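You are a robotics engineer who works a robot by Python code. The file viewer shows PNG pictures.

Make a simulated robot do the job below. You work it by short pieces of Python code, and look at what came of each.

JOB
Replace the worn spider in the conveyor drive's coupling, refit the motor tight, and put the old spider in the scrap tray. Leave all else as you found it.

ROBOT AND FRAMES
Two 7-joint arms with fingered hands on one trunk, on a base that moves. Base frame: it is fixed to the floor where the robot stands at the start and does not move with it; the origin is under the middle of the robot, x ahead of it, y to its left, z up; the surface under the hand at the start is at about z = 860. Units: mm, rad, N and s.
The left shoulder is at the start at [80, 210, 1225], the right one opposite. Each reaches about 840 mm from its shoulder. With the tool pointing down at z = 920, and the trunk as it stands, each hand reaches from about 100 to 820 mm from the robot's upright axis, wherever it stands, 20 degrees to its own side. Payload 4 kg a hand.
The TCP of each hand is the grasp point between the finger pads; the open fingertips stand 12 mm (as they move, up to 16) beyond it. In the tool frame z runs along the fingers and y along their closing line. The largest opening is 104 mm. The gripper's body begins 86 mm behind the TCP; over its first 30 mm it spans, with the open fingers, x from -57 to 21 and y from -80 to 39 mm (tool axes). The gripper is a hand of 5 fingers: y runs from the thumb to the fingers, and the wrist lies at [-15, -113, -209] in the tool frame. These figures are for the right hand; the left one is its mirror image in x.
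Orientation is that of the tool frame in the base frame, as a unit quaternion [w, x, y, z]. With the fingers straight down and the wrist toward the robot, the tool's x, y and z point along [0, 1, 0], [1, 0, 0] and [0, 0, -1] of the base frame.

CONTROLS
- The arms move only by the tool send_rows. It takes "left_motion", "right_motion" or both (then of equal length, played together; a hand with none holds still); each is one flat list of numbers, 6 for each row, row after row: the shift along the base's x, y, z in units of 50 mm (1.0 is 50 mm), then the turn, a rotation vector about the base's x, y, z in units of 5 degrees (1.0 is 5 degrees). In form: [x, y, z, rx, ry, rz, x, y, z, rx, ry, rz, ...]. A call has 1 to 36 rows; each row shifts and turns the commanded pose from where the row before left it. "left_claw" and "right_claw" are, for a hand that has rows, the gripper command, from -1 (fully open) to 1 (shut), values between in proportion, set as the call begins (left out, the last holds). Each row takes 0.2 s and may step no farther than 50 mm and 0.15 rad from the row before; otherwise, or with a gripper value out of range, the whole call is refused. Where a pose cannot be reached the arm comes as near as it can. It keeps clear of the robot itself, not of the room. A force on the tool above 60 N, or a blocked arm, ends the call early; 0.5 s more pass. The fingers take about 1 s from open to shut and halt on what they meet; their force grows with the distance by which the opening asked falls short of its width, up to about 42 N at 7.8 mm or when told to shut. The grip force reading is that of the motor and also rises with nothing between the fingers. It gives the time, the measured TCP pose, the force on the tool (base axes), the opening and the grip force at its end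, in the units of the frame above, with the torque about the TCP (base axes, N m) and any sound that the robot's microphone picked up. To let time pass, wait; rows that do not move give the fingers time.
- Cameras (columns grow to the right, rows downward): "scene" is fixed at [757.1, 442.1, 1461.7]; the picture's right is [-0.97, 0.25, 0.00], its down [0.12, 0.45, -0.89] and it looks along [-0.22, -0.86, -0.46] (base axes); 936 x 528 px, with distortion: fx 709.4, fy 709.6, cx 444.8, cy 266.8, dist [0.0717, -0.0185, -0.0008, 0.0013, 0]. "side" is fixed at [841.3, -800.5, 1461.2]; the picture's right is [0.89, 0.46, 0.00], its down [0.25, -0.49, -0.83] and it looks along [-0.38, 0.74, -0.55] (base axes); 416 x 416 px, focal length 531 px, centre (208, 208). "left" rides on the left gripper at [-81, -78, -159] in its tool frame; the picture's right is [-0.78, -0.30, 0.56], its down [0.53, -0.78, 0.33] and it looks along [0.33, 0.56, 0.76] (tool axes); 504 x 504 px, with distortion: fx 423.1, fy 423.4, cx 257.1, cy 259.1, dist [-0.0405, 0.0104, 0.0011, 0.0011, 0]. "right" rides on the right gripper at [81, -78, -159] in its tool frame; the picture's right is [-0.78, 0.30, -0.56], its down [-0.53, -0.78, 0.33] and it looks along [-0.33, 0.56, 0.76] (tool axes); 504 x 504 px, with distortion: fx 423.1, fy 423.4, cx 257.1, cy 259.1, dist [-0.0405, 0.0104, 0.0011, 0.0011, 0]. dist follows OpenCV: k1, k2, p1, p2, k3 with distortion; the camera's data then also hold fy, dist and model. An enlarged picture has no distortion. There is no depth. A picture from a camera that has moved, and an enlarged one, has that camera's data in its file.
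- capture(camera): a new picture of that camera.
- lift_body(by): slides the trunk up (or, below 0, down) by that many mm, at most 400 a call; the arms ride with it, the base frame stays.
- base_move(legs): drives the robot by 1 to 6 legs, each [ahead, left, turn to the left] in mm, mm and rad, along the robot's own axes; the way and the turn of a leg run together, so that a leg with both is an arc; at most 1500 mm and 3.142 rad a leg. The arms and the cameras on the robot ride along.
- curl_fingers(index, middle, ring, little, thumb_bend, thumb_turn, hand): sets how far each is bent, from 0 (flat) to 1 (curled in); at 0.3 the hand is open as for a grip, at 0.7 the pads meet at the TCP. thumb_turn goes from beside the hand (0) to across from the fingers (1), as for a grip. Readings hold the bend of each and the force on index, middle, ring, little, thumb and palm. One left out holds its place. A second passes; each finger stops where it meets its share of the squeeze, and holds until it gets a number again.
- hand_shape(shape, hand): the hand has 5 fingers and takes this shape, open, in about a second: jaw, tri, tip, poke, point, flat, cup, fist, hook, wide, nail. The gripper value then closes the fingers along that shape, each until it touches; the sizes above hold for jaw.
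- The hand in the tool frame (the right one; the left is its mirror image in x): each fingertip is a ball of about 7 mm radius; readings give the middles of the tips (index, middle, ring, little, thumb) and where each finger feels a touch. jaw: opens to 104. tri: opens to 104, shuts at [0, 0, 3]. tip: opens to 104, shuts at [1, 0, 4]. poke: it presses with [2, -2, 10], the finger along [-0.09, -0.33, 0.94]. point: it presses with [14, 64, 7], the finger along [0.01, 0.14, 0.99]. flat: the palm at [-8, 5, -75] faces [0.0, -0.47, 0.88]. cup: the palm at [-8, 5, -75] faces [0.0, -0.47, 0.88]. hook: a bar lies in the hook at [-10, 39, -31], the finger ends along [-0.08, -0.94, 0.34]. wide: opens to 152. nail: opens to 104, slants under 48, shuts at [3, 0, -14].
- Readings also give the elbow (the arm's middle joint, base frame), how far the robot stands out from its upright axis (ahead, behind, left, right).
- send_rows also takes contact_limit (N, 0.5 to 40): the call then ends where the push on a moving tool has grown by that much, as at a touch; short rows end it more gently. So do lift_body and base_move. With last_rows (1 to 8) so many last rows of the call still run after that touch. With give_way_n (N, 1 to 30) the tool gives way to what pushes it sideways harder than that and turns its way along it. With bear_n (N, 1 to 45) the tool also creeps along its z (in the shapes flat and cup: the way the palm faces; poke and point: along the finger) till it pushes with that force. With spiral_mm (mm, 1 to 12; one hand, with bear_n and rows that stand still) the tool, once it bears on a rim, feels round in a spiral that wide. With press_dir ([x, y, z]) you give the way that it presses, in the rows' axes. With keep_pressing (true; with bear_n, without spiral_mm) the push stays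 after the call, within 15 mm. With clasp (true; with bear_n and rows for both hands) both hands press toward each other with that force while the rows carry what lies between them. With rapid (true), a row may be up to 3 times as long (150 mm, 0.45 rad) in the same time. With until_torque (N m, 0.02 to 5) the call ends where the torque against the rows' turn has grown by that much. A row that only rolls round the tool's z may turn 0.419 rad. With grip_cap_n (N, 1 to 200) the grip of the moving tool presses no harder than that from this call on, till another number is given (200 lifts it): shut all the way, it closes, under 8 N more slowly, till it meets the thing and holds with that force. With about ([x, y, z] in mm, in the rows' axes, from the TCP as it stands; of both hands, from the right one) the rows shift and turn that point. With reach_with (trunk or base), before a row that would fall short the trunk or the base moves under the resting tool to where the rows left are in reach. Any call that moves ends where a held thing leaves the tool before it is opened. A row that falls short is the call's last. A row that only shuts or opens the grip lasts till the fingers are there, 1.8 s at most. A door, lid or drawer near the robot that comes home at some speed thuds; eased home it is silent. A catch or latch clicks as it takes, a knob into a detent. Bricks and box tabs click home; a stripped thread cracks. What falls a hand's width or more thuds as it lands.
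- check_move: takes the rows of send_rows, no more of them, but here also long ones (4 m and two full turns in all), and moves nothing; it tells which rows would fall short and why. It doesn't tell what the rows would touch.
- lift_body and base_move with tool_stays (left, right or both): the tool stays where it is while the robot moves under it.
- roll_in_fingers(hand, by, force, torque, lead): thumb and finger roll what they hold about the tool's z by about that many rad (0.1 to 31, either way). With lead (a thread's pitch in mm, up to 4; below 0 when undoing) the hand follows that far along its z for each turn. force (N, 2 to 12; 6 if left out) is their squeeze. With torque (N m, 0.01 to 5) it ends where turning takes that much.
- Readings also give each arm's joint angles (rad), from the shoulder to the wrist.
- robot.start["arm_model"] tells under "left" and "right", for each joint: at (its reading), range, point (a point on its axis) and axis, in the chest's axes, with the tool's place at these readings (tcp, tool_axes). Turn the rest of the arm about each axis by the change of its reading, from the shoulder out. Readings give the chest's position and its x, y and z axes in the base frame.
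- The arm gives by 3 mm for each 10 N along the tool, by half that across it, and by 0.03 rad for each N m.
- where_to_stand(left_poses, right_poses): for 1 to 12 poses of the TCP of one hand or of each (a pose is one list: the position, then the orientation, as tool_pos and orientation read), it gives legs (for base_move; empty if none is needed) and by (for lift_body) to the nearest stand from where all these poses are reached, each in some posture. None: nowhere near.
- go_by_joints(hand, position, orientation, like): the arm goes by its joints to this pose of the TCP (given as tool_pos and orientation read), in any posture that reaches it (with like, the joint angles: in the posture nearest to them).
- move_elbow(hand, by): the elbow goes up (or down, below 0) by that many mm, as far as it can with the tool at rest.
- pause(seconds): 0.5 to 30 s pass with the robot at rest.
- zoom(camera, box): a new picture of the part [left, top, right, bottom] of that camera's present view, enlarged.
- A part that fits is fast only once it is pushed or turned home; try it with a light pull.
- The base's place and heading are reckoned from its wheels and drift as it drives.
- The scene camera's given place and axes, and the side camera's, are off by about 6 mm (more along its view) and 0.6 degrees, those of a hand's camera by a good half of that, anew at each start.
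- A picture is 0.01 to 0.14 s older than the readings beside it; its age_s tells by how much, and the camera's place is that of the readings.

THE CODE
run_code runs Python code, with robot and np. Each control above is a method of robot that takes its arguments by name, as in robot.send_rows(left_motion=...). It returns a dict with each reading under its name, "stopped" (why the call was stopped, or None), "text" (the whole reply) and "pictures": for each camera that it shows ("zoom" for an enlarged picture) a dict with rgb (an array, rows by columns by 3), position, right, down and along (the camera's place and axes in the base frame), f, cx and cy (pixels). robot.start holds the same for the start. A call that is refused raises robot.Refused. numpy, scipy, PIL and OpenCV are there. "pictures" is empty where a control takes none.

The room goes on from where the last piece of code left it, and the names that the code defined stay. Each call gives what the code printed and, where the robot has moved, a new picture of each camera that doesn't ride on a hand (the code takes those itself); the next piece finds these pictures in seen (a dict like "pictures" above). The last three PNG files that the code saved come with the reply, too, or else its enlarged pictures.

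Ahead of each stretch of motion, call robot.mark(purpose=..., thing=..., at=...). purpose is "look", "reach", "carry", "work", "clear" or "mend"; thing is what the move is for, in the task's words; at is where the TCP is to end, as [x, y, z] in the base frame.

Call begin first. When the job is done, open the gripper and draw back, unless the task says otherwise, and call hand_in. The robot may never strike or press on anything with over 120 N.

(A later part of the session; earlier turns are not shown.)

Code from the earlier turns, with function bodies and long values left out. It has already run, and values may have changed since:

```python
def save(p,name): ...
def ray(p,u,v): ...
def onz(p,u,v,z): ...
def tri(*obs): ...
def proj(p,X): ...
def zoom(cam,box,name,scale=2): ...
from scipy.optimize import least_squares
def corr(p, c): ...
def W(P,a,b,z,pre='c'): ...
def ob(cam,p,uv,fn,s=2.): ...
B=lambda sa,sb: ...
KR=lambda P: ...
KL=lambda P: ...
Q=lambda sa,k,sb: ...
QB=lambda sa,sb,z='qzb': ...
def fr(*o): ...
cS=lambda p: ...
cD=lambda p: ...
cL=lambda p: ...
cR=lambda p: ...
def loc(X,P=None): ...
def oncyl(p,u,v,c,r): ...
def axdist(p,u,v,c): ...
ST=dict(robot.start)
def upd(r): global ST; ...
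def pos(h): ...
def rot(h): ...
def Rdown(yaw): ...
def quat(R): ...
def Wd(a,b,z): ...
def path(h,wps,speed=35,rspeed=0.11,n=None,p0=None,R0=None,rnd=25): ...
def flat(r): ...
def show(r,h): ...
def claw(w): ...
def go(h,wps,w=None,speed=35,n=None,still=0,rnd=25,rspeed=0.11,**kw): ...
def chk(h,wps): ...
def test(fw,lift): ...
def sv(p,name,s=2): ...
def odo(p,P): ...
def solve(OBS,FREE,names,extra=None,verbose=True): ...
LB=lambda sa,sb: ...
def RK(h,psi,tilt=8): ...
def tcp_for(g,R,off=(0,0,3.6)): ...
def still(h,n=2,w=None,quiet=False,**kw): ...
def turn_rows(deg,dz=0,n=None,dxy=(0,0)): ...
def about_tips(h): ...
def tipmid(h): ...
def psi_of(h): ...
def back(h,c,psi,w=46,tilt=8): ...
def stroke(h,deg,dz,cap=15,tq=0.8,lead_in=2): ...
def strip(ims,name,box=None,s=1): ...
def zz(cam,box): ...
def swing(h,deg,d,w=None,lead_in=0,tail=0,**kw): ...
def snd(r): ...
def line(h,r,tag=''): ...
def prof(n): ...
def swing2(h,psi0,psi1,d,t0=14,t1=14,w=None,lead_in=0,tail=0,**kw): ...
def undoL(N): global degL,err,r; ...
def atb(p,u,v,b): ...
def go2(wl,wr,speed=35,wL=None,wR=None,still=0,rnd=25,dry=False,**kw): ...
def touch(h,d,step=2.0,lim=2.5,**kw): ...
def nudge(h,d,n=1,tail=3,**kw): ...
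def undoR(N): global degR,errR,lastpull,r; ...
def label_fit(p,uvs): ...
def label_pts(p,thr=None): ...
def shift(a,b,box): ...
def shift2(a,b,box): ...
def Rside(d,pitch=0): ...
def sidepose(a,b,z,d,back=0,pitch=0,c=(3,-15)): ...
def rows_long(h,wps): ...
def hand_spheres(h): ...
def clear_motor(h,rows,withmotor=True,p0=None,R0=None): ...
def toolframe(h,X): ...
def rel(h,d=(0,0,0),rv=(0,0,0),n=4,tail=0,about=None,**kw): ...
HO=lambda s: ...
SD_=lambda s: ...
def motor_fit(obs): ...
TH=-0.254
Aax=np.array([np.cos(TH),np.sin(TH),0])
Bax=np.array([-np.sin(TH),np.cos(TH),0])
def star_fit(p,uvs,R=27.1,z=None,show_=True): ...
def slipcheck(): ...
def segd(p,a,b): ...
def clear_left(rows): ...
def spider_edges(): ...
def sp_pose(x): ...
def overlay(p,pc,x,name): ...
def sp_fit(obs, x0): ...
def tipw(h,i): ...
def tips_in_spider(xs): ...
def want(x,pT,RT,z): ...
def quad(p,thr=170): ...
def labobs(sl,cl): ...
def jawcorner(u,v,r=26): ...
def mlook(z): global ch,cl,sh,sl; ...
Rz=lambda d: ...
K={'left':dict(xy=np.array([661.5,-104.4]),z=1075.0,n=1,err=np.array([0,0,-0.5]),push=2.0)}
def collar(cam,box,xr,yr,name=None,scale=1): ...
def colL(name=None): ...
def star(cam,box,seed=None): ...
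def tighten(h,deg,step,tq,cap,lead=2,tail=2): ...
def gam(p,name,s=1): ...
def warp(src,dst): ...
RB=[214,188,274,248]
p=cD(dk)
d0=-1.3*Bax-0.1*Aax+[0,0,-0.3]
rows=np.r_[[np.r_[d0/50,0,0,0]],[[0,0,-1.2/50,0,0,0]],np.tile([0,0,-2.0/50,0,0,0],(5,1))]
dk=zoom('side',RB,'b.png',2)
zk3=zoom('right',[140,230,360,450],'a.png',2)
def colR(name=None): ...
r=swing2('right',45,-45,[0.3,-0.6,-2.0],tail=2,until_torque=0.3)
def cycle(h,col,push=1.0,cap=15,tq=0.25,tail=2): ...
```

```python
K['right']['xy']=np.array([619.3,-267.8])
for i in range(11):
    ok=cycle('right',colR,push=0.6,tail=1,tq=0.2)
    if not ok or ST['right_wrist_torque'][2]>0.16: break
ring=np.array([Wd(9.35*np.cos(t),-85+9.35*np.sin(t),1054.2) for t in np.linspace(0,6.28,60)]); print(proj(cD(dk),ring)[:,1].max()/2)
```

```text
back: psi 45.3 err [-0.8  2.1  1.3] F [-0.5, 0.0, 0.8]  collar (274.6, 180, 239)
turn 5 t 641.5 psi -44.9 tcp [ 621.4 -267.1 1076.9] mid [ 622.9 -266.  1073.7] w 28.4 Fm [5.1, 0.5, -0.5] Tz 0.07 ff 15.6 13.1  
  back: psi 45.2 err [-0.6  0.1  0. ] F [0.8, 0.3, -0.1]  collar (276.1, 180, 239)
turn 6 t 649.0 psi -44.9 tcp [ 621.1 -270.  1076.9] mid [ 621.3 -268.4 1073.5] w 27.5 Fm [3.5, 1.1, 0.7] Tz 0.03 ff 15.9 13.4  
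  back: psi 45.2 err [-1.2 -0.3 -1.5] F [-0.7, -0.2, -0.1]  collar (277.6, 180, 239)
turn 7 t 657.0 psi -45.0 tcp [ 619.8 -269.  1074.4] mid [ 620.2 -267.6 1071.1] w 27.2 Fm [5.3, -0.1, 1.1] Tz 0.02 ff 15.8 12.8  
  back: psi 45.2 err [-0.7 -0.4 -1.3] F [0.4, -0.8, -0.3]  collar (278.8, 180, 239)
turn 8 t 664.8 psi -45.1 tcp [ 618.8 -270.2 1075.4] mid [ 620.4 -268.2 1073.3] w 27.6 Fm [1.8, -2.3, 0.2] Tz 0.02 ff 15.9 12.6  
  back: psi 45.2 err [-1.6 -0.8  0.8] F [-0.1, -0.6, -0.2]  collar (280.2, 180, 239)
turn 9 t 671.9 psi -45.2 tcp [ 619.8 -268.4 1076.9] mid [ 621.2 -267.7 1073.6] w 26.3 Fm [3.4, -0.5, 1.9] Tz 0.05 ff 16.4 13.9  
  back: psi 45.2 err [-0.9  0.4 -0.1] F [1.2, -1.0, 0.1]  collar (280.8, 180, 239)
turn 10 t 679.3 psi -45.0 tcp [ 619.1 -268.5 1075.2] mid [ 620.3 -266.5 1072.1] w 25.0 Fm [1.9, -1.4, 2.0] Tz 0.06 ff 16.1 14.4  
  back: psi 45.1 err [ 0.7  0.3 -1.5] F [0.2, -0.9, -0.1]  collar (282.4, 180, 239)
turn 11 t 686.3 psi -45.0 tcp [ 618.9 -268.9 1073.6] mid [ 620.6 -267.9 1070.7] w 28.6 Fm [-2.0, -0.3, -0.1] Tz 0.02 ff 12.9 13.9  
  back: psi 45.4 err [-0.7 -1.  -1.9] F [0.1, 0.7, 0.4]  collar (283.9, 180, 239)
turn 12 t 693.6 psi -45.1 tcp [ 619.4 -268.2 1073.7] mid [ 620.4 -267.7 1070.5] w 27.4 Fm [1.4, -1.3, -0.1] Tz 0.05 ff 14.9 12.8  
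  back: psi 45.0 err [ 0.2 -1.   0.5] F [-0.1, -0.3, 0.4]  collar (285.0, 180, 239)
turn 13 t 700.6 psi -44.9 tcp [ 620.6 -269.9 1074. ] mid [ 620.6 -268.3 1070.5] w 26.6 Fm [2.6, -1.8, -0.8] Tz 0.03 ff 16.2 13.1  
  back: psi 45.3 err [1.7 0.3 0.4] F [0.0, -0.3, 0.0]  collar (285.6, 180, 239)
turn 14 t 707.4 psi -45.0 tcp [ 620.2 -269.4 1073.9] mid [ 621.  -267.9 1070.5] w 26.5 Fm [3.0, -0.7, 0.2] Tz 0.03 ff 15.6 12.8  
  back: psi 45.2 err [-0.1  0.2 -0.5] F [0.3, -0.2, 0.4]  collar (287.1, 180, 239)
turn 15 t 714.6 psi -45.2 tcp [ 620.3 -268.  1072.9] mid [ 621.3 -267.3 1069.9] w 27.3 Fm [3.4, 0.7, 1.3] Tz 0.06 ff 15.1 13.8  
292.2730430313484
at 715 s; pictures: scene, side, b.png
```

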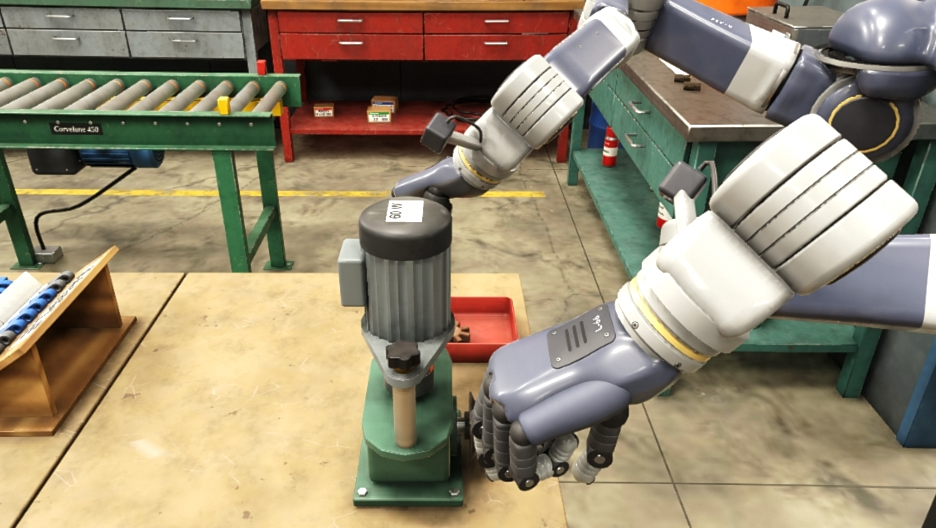

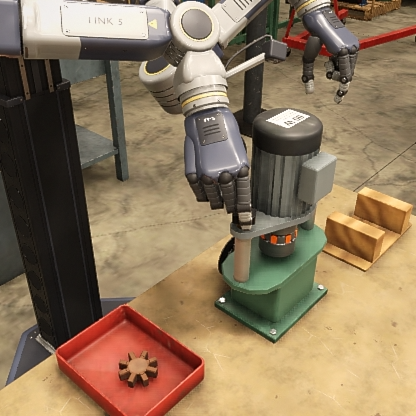

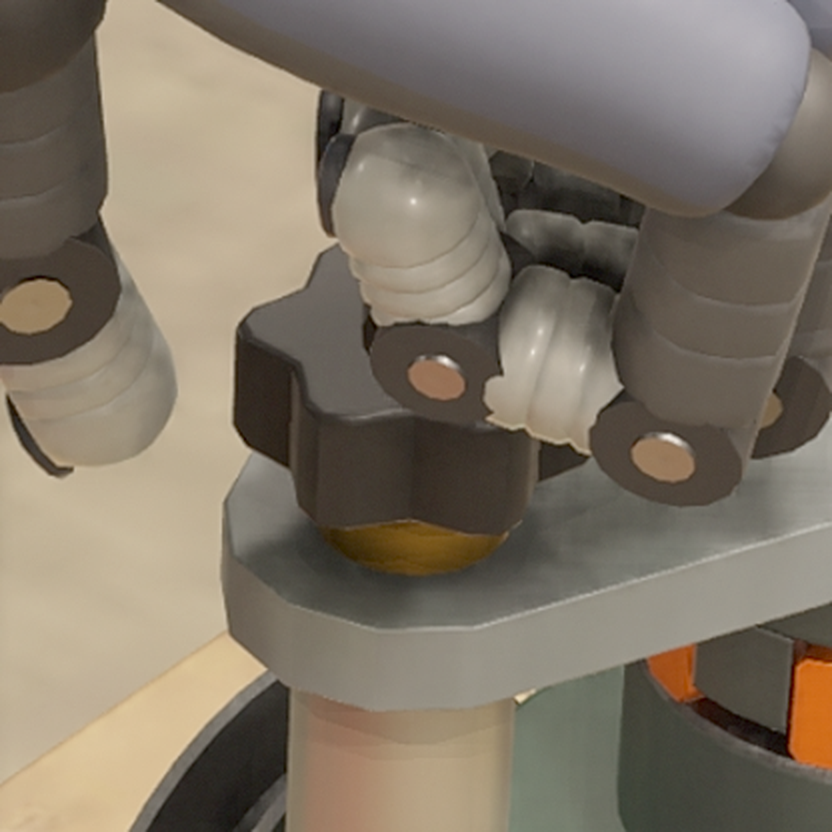

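```python
for i in range(4):
    ok=cycle('right',colR,push=0.6,tail=2,tq=0.2); print('   T',ST['right_wrist_torque'])
    if not ok or ST['right_wrist_torque'][2]>0.13: break
RHB=[140,230,360,450]
u0=zz('right',RHB); gam(u0,'a.png',2); v0=zz('side',RB); gam(v0,'c.png',2)
```

```text
back: psi 45.2 err [ 0.1 -1.2 -2.3] F [0.8, 0.5, -0.1]  collar (288.6, 180, 239)
turn 16 t 721.8 psi -44.7 tcp [ 620.3 -267.9 1070.9] mid [ 621.  -267.8 1067.3] w 26.9 Fm [1.78, -0.2, 0.34] Tz 0.05 ff 15.2 13.3  
   T [-0.01, -0.01, 0.05]
  back: psi 45.3 err [-1.3 -0.6 -1.1] F [-1.0, -0.3, -0.2]  collar (289.8, 180, 239)
turn 17 t 729.0 psi -29.9 tcp [ 621.4 -267.4 1071.7] mid [ 621.5 -267.2 1068.1] w 26.2 Fm [2.7, 2.5, 0.2] Tz 0.22 ff 16.7 14.9 stopped in row 12 (right hand): the torque grew by the amount asked; the commanded pose is now the measured one 
   T [0.02, 0.01, 0.22]
at 729 s; pictures: scene, side, b.png, a.png, c.png
```

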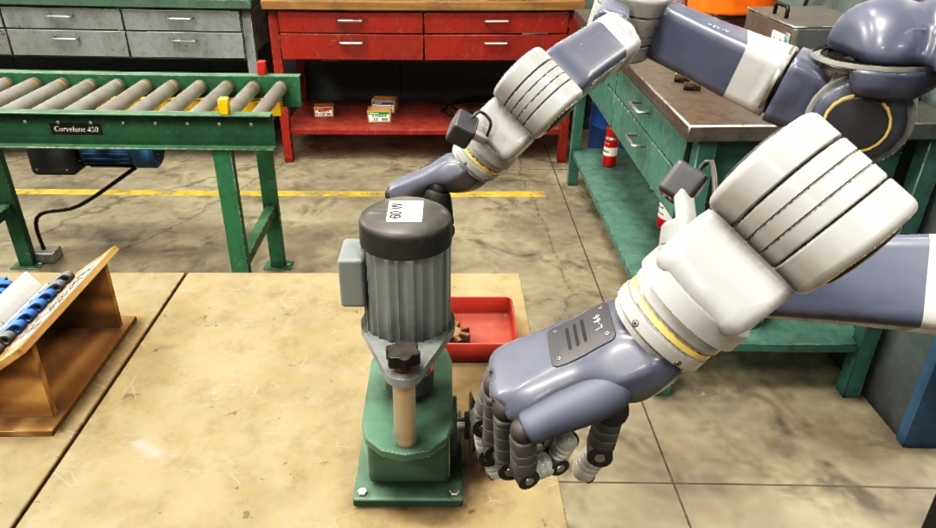

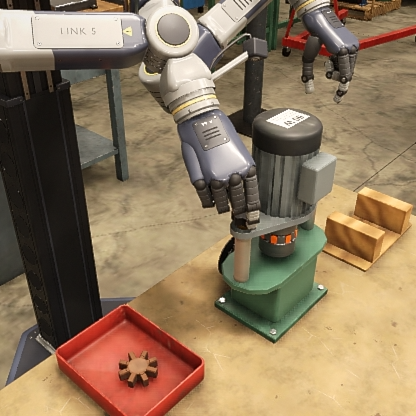

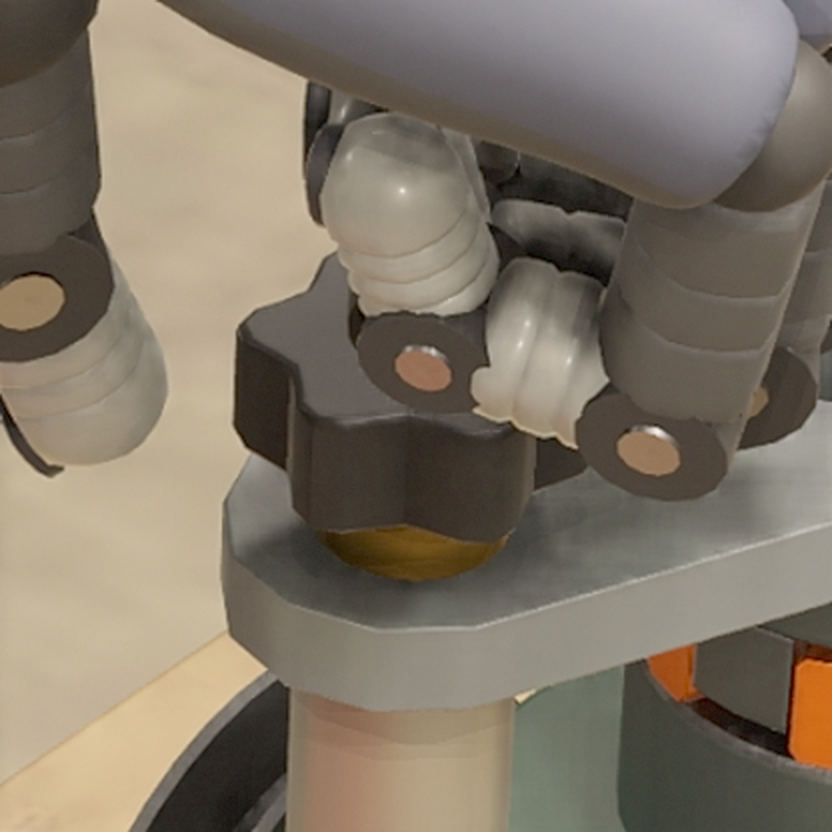

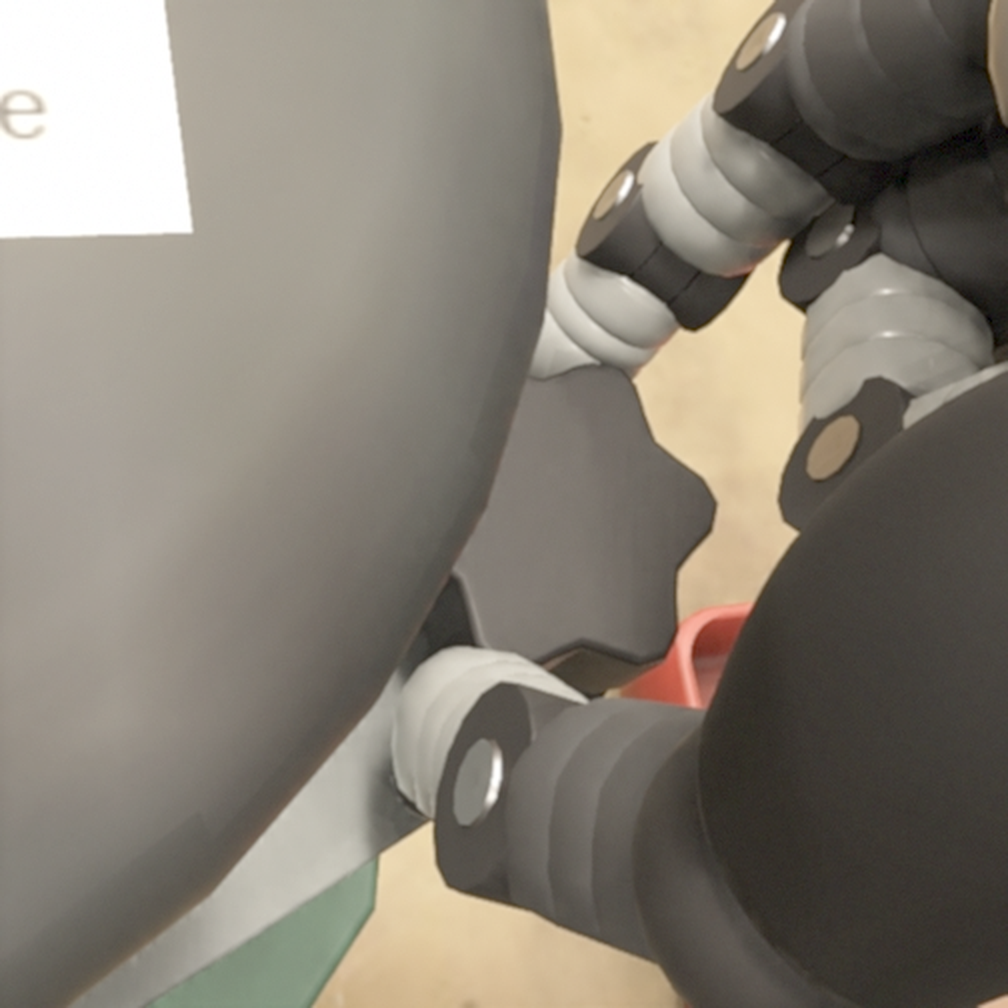

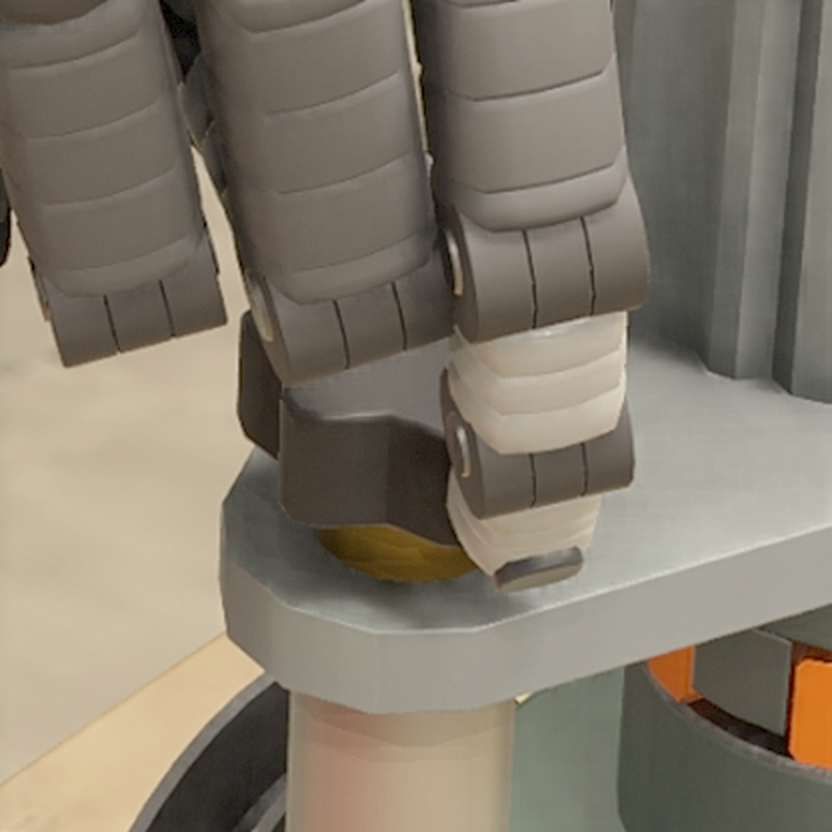

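```python
rows=np.tile([0,0,0,0,0,-2/5],(9,1)); cm=clear_motor('right',rows); print(cm)
if min(c for c,k in cm if k=='motor' or True)>=3:
    r=tighten('right',18,2,0.27,36)
    u1=zz('right',RHB); gam(u1,'a.png',1); v1=zz('side',RB); gam(v1,'c.png',2)
```

```text
[(8, 'stud'), (8, 'stud'), (8, 'stud'), (8, 'stud'), (8, 'stud'), (8, 'stud'), (8, 'stud'), (8, 'stud'), (8, 'stud')]
tighten t 732.4 psi -47.3 tcp [ 623.2 -265.4 1072.1] mid [ 625.9 -265.1 1069.6] w 23.3 Fm [6.19, 4.67, 0.03] Tz 0.33 ff 32.3 30.4  
   T [0.01, -0.06, 0.33] tips [0.3, 20.4, 3.7] [3.3, -18.5, 2.4] g 35.9
at 732 s; pictures: scene, side, a.png, c.png
```

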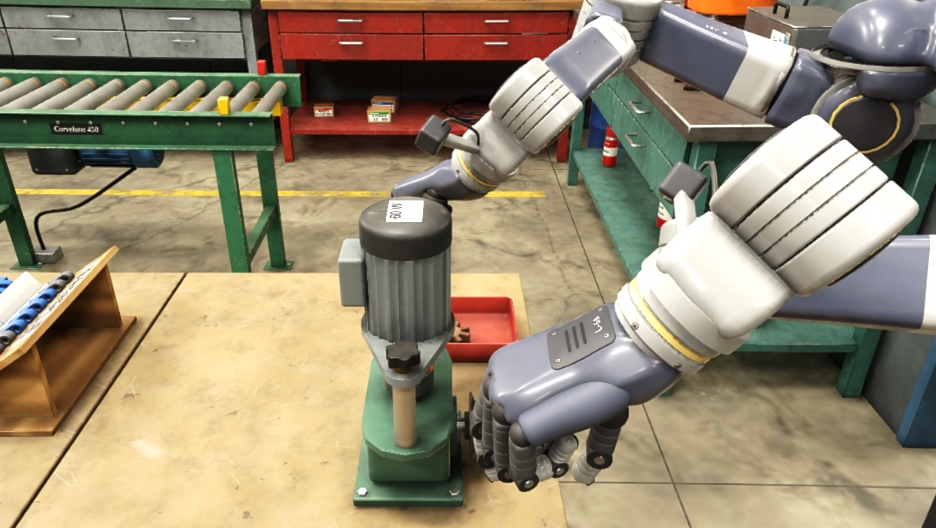

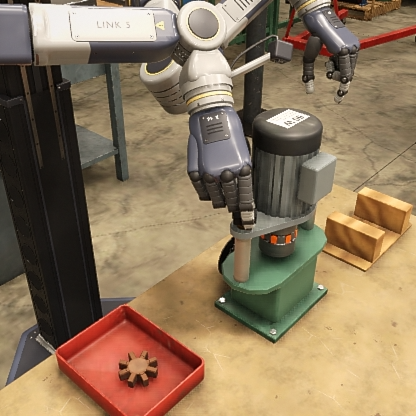

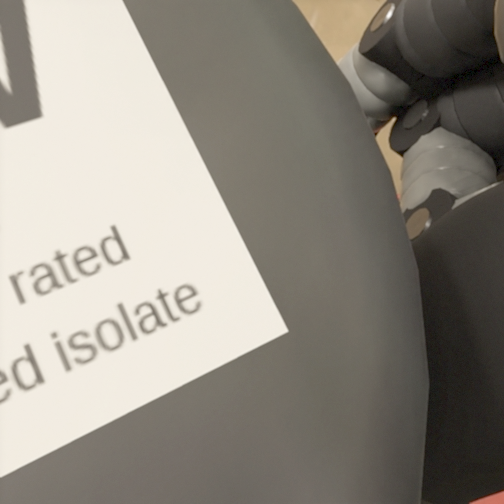

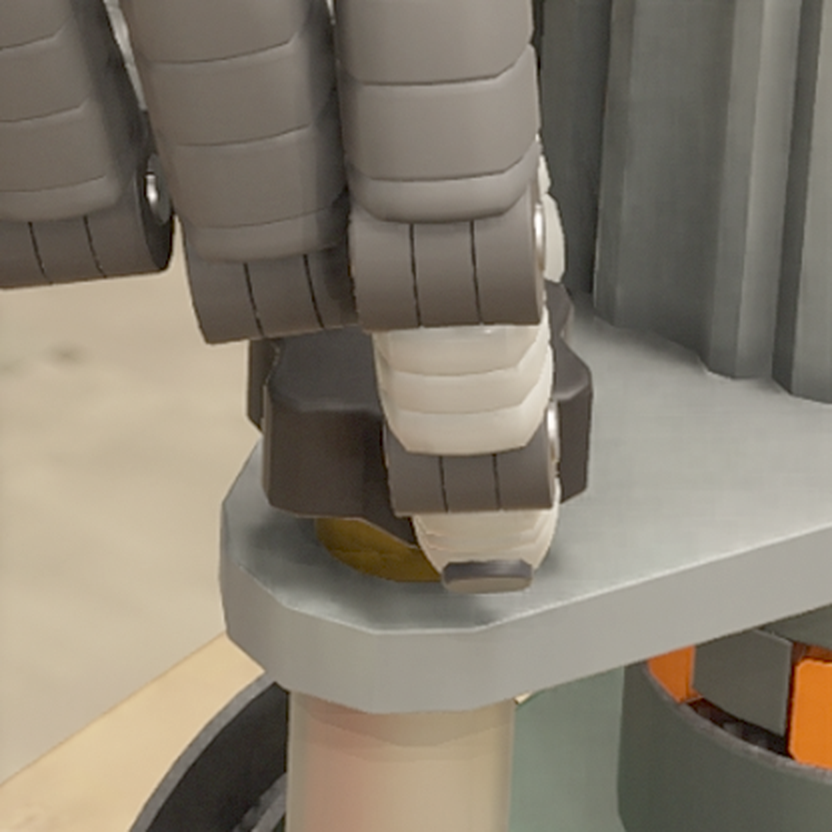

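```python
free=pos('right')+rot('right').apply([0,0,3.6]); d=np.array([620.8,-267.8,1069.5])-free; print(d)
r=swing2('right',-47,-15,d*0.85,w=44,lead_in=1,tail=1); line('right',r,'back')
u2=zz('right',RHB); gam(u2,'a.png',2); v2=zz('side',RB); gam(v2,'c.png',2)
```

```text
[-3.2 -2.8  0.9]
back t 735.6 psi -16.0 tcp [ 616.4 -271.1 1073.4] mid [ 616.6 -270.1 1070. ] w 44.5 Fm [-0.3, 0.6, 0.3] Tz -0.01 ff 0.1 0.0
at 736 s; pictures: scene, side, a.png, c.png
```

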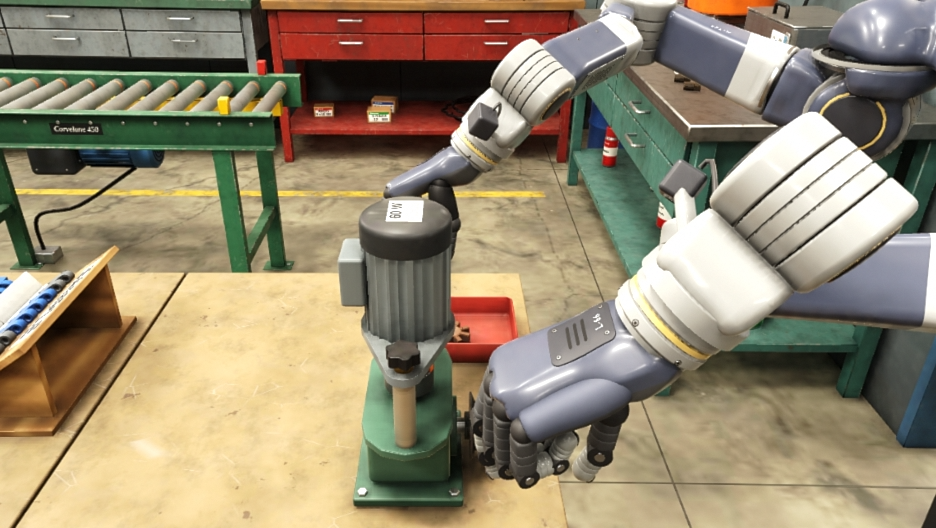

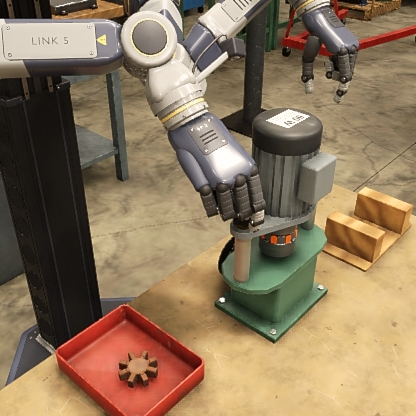

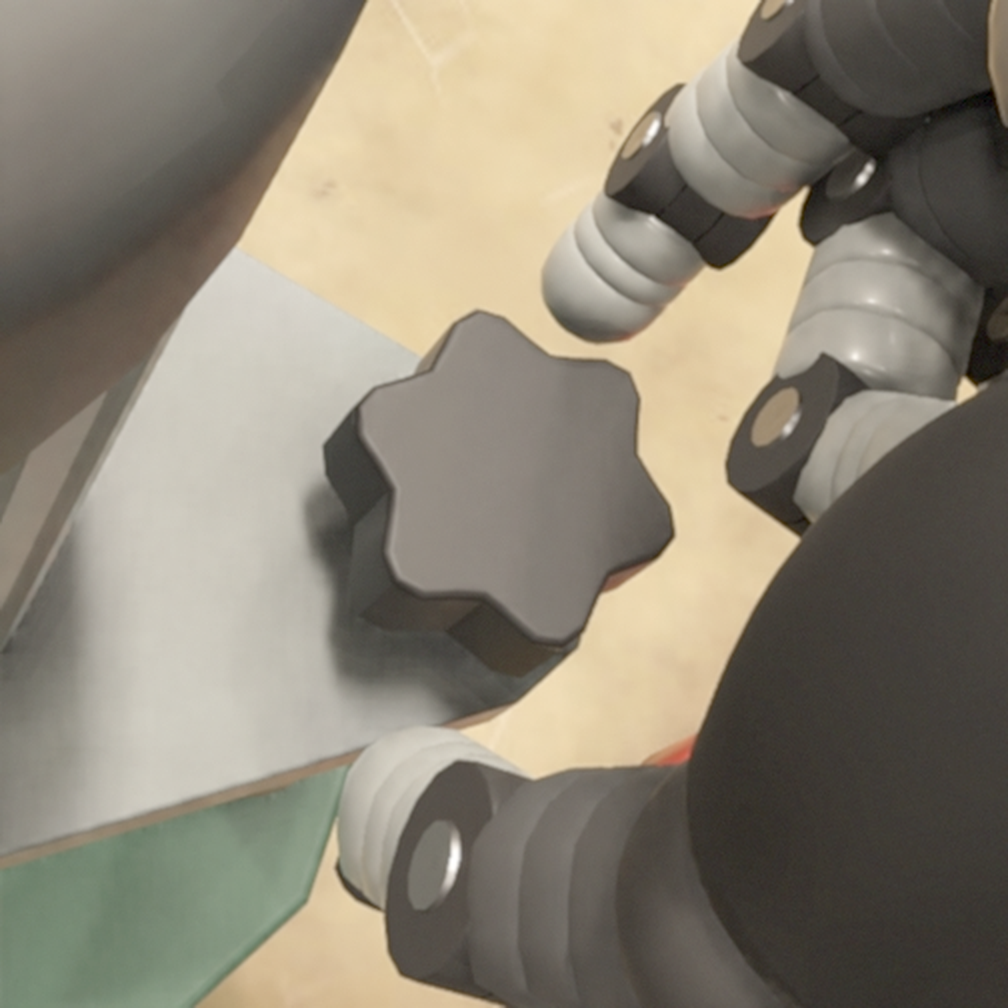

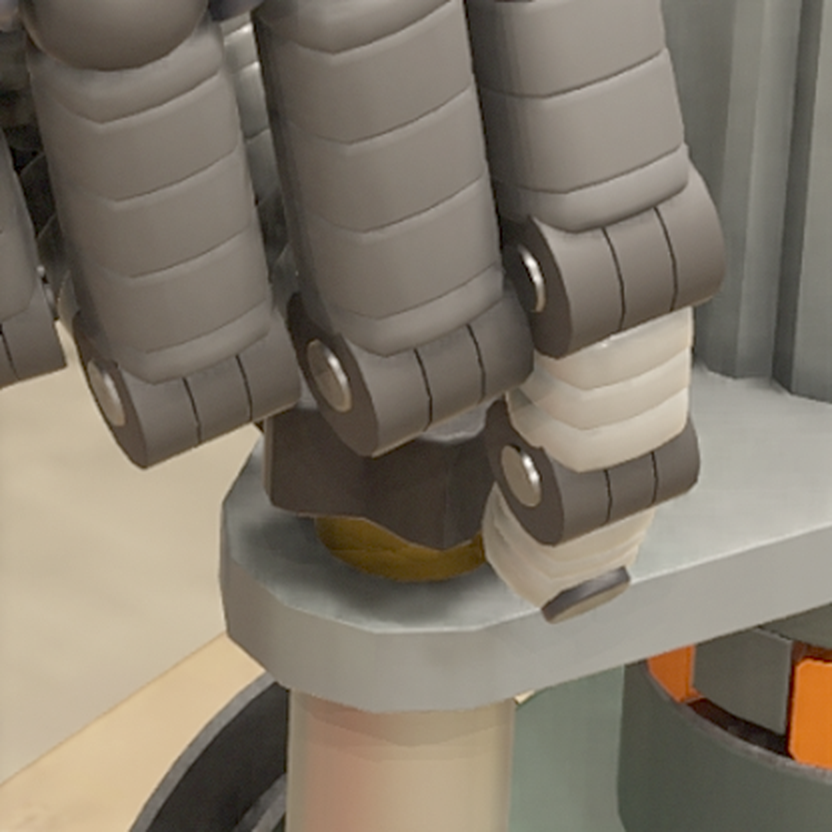

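```python
u2s=zoom('right',RHB,'a.png',2); p=cR(u2s)
kc=onz(p,517,476,1076.3); d=kc-onz(p,551,505,1076.3); print(kc,d)
for (u,v) in [(478,311),(625,368),(674,533),(557,645),(398,580),(362,405)]:
    q=onz(p,u,v,1076.3)-kc; print(np.degrees(np.arctan2(q[1],q[0])-TH).round()%60,end=' ')
d[2]=0
r=nudge('right',d*0.9,n=1,tail=3,right_claw=1.0,grip_cap_n=42); show(r,'right')
gam(zz('right',RHB),'a.png',2)
```

```text
[ 618.4 -268.8 1076.3] [3.2 2.9 0. ]
17.0 20.0 19.0 17.0 17.0 14.0  t 736.8 psi -16.0 tcp [ 620.1 -266.4 1074.3] mid [ 621.6 -266.4 1071.3] w 28.0 Fm [0.48, 0.2, -0.04] Tz 0.05 ff 29.5 30.9  
right pos [ 620.1 -266.4 1074.3] loc [   0.4  -82.3 1074.3] yaw -30.6 tilt [7.38, 12.06] F [-0.4, 1.3, -0.4] T [-0.02, -0.03, 0.05] w 28.0 g 39.9
   ff [29.5, 0.1, 0.0, 0.0, 30.9, 0.0] tips [[0.3, 21.3, 3.4], [-7.9, -4.0, -50.1], [-24.3, -7.0, -58.2], [-35.5, -8.1, -63.7], [-0.3, -18.8, 2.9]] q [0.63, 1.792, -1.604, 1.587, 1.201, -1.14, 1.456]
    clock: 736.8 | left_mean force: [-0.02, -0.12, -0.02] | right_mean force: [0.48, 0.2, -0.04] | right_touch: [[-1.2, 18.5, 3.0], -, -, -, [0.3, -14.8, 1.9]] | right joints allow a turn about the tool's z of: [1.92, -2.618] | stopped: None
at 737 s; pictures: scene, side, a.png
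```

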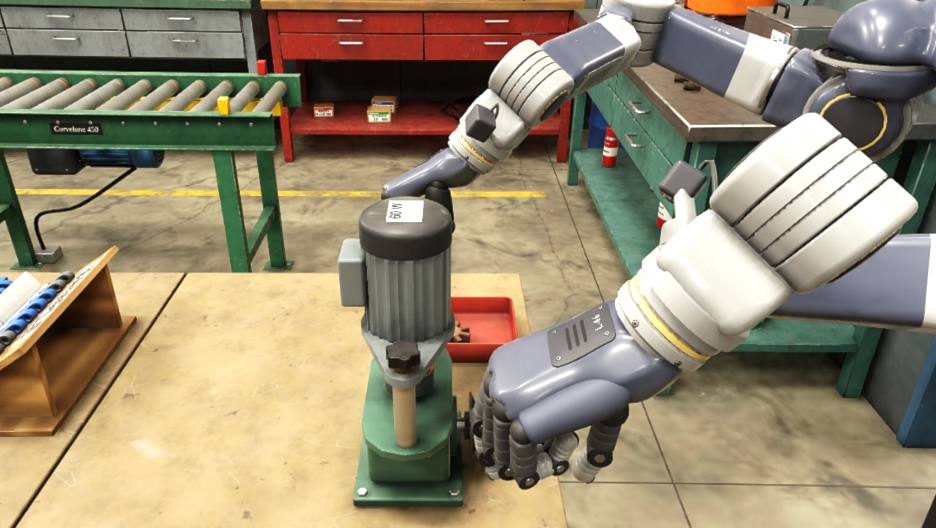

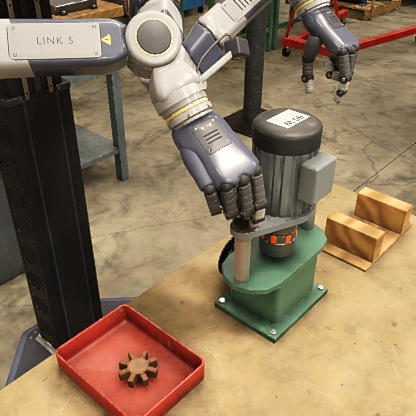

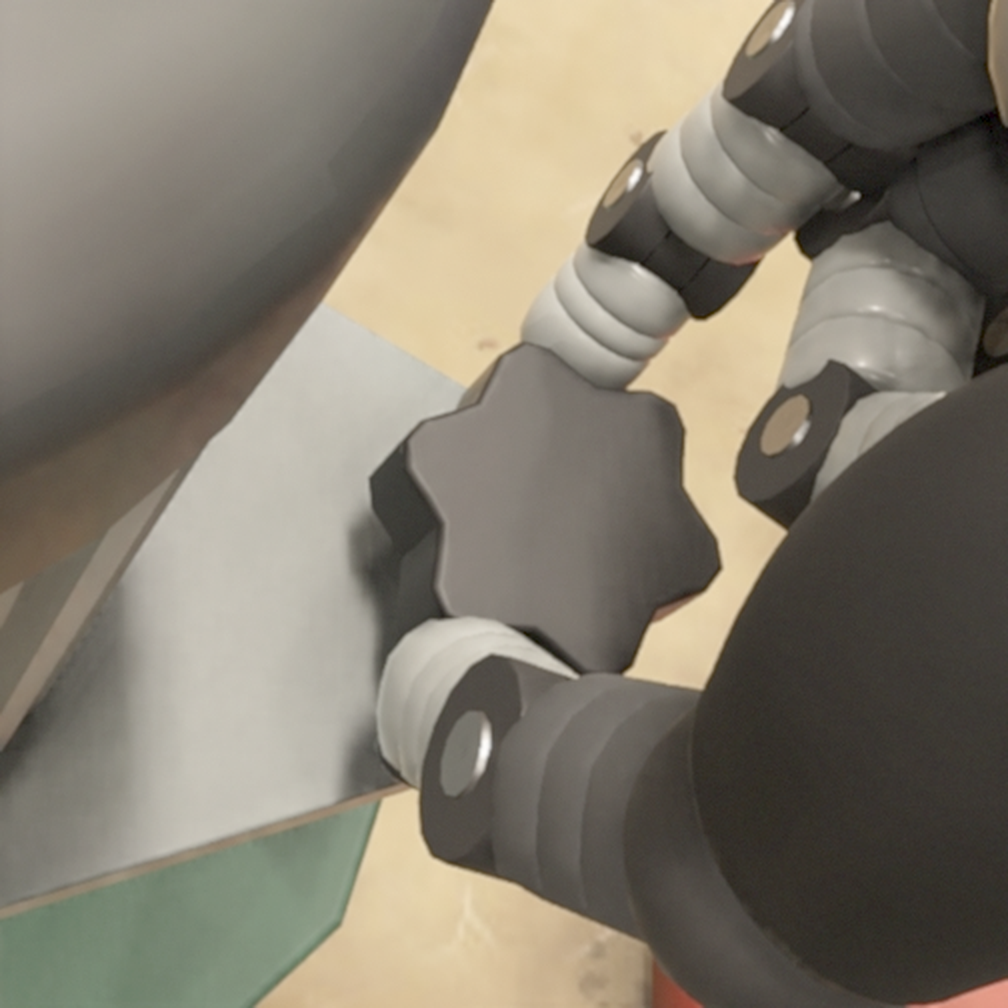

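```python
r=tighten('right',22,2,0.44,42,lead=0,tail=2)
gam(zz('right',RHB),'a.png',2); v3=zz('side',RB); gam(v3,'c.png',2)
```

```text
tighten t 740.5 psi -37.1 tcp [ 618.8 -264.5 1073. ] mid [ 620.3 -268.2 1070.4] w 27.9 Fm [-3.78, 3.38, 0.37] Tz 0.4 ff 32.5 37.7  
   T [0.0, 0.0, 0.4] tips [0.4, 23.9, 2.5] [-3.8, -16.2, 2.0] g 42.4
at 741 s; pictures: scene, side, a.png, c.png
```

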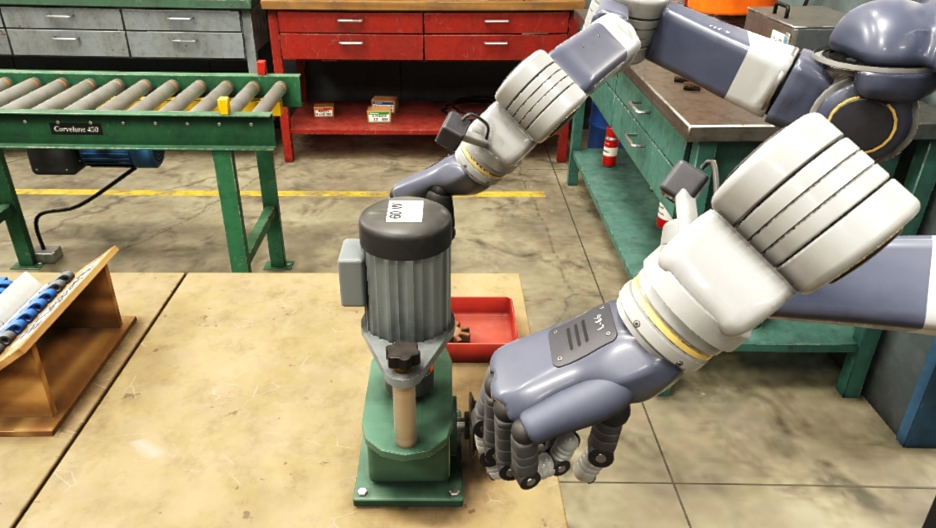

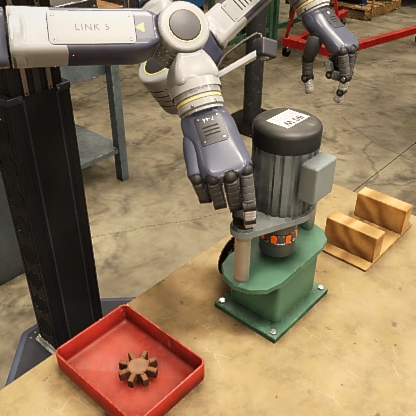

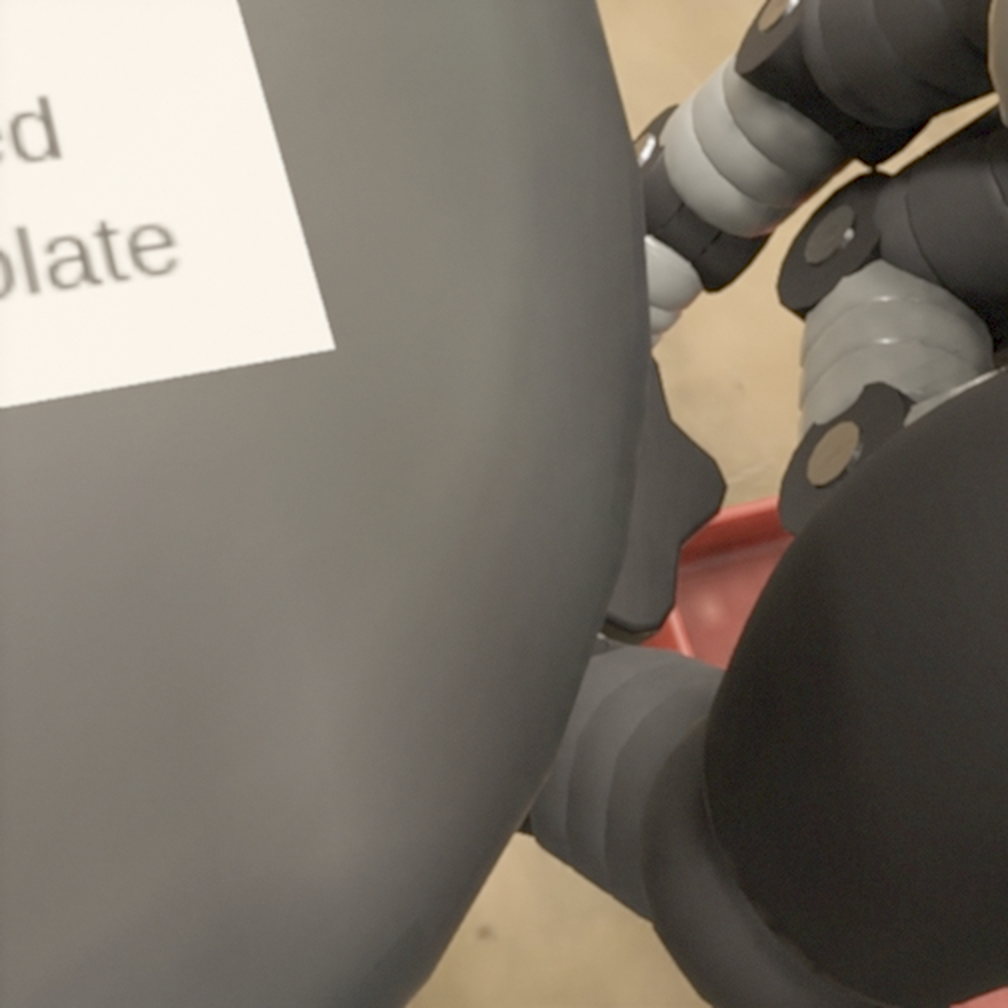

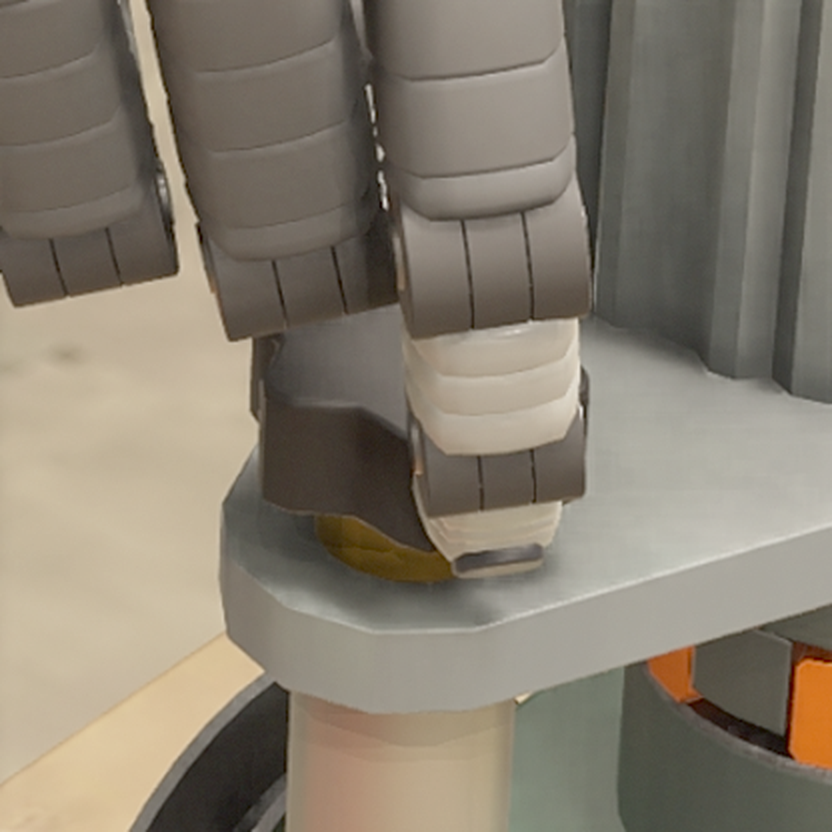

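```python
PARKR=Wd(-130,-270,1130)
robot.mark(purpose='clear',thing='right star knob',at=[float(v) for v in PARKR])
pr_=pos('right')
w1=[(pr_+[0,0,28]-2*Bax,None),(pr_+[0,0,44]-62*Bax-15*Aax,RK('right',-28,12))]
rows=np.r_[np.zeros((2,6)),path('right',w1,speed=24,rnd=10)]
print(clear_motor('right',rows))
r=upd(robot.send_rows(right_motion=flat(rows),right_claw=claw(46))); line('right',r)
rows=path('right',[(PARKR,RK('right',0,5))],speed=35)
r=upd(robot.send_rows(right_motion=flat(rows),left_motion=[0.]*rows.size,right_claw=-1,left_claw=-1)); show(r,['left','right'])
f1=zoom('side',[205,170,325,290],'a.png',2); f2=zoom('scene',[300,180,540,430],'b.png',1); gam(zz('side',RB),'c.png',2)
```

```text
[(8, 'stud'), (8, 'stud'), (9, 'stud'), (20, 'stud'), (30, 'stud'), (45, 'stud'), (59, 'stud'), (65, 'stud')]
 t 744.2 psi -28.8 tcp [ 591.2 -324.6 1118.7] mid [ 591.3 -323.1 1115.2] w 46.6 Fm [-0.1, 0.3, -0.6] Tz 0.01 ff 0.0 0.0  
left pos [ 609.4  102.8 1109.7] loc [-104.2  271.9 1109.7] yaw -16.0 tilt [-0.84, -4.22] F [0.5, -0.8, -0.3] T [0.05, 0.01, 0.0] w 103.4 g 0.1
   ff [0.0, 0.0, 0.0, 0.0, 0.0, 0.1] tips [[-0.3, 58.1, 2.4], [8.1, -4.7, -47.8], [25.1, -7.1, -56.3], [36.0, -8.1, -61.7], [0.5, -58.6, 1.5]] q [-0.583, 1.354, 1.011, 1.899, -0.834, -1.918, -0.916]
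right pos [ 446.3 -416.1 1130.4] loc [-129.5 -271.4 1130.4] yaw -14.8 tilt [1.45, 4.87] F [-0.5, -0.2, 0.4] T [-0.01, 0.01, 0.02] w 97.8 g 0.1
   ff [0.0, 0.0, 0.0, 0.0, 0.1, 0.1] tips [[0.0, 59.6, 1.3], [-9.1, -4.4, -47.4], [-25.3, -7.0, -54.8], [-36.1, -9.5, -62.1], [0.4, -60.0, 2.3]] q [1.349, 1.618, -1.148, 1.904, 1.466, -1.367, 0.609]
    clock: 746.1 | left joints allow a turn about the tool's z of: [1.222, -2.618] | right joints allow a turn about the tool's z of: [0.349, -2.094] | stopped: None
at 748 s; pictures: scene, side, a.png, b.png, c.png
```

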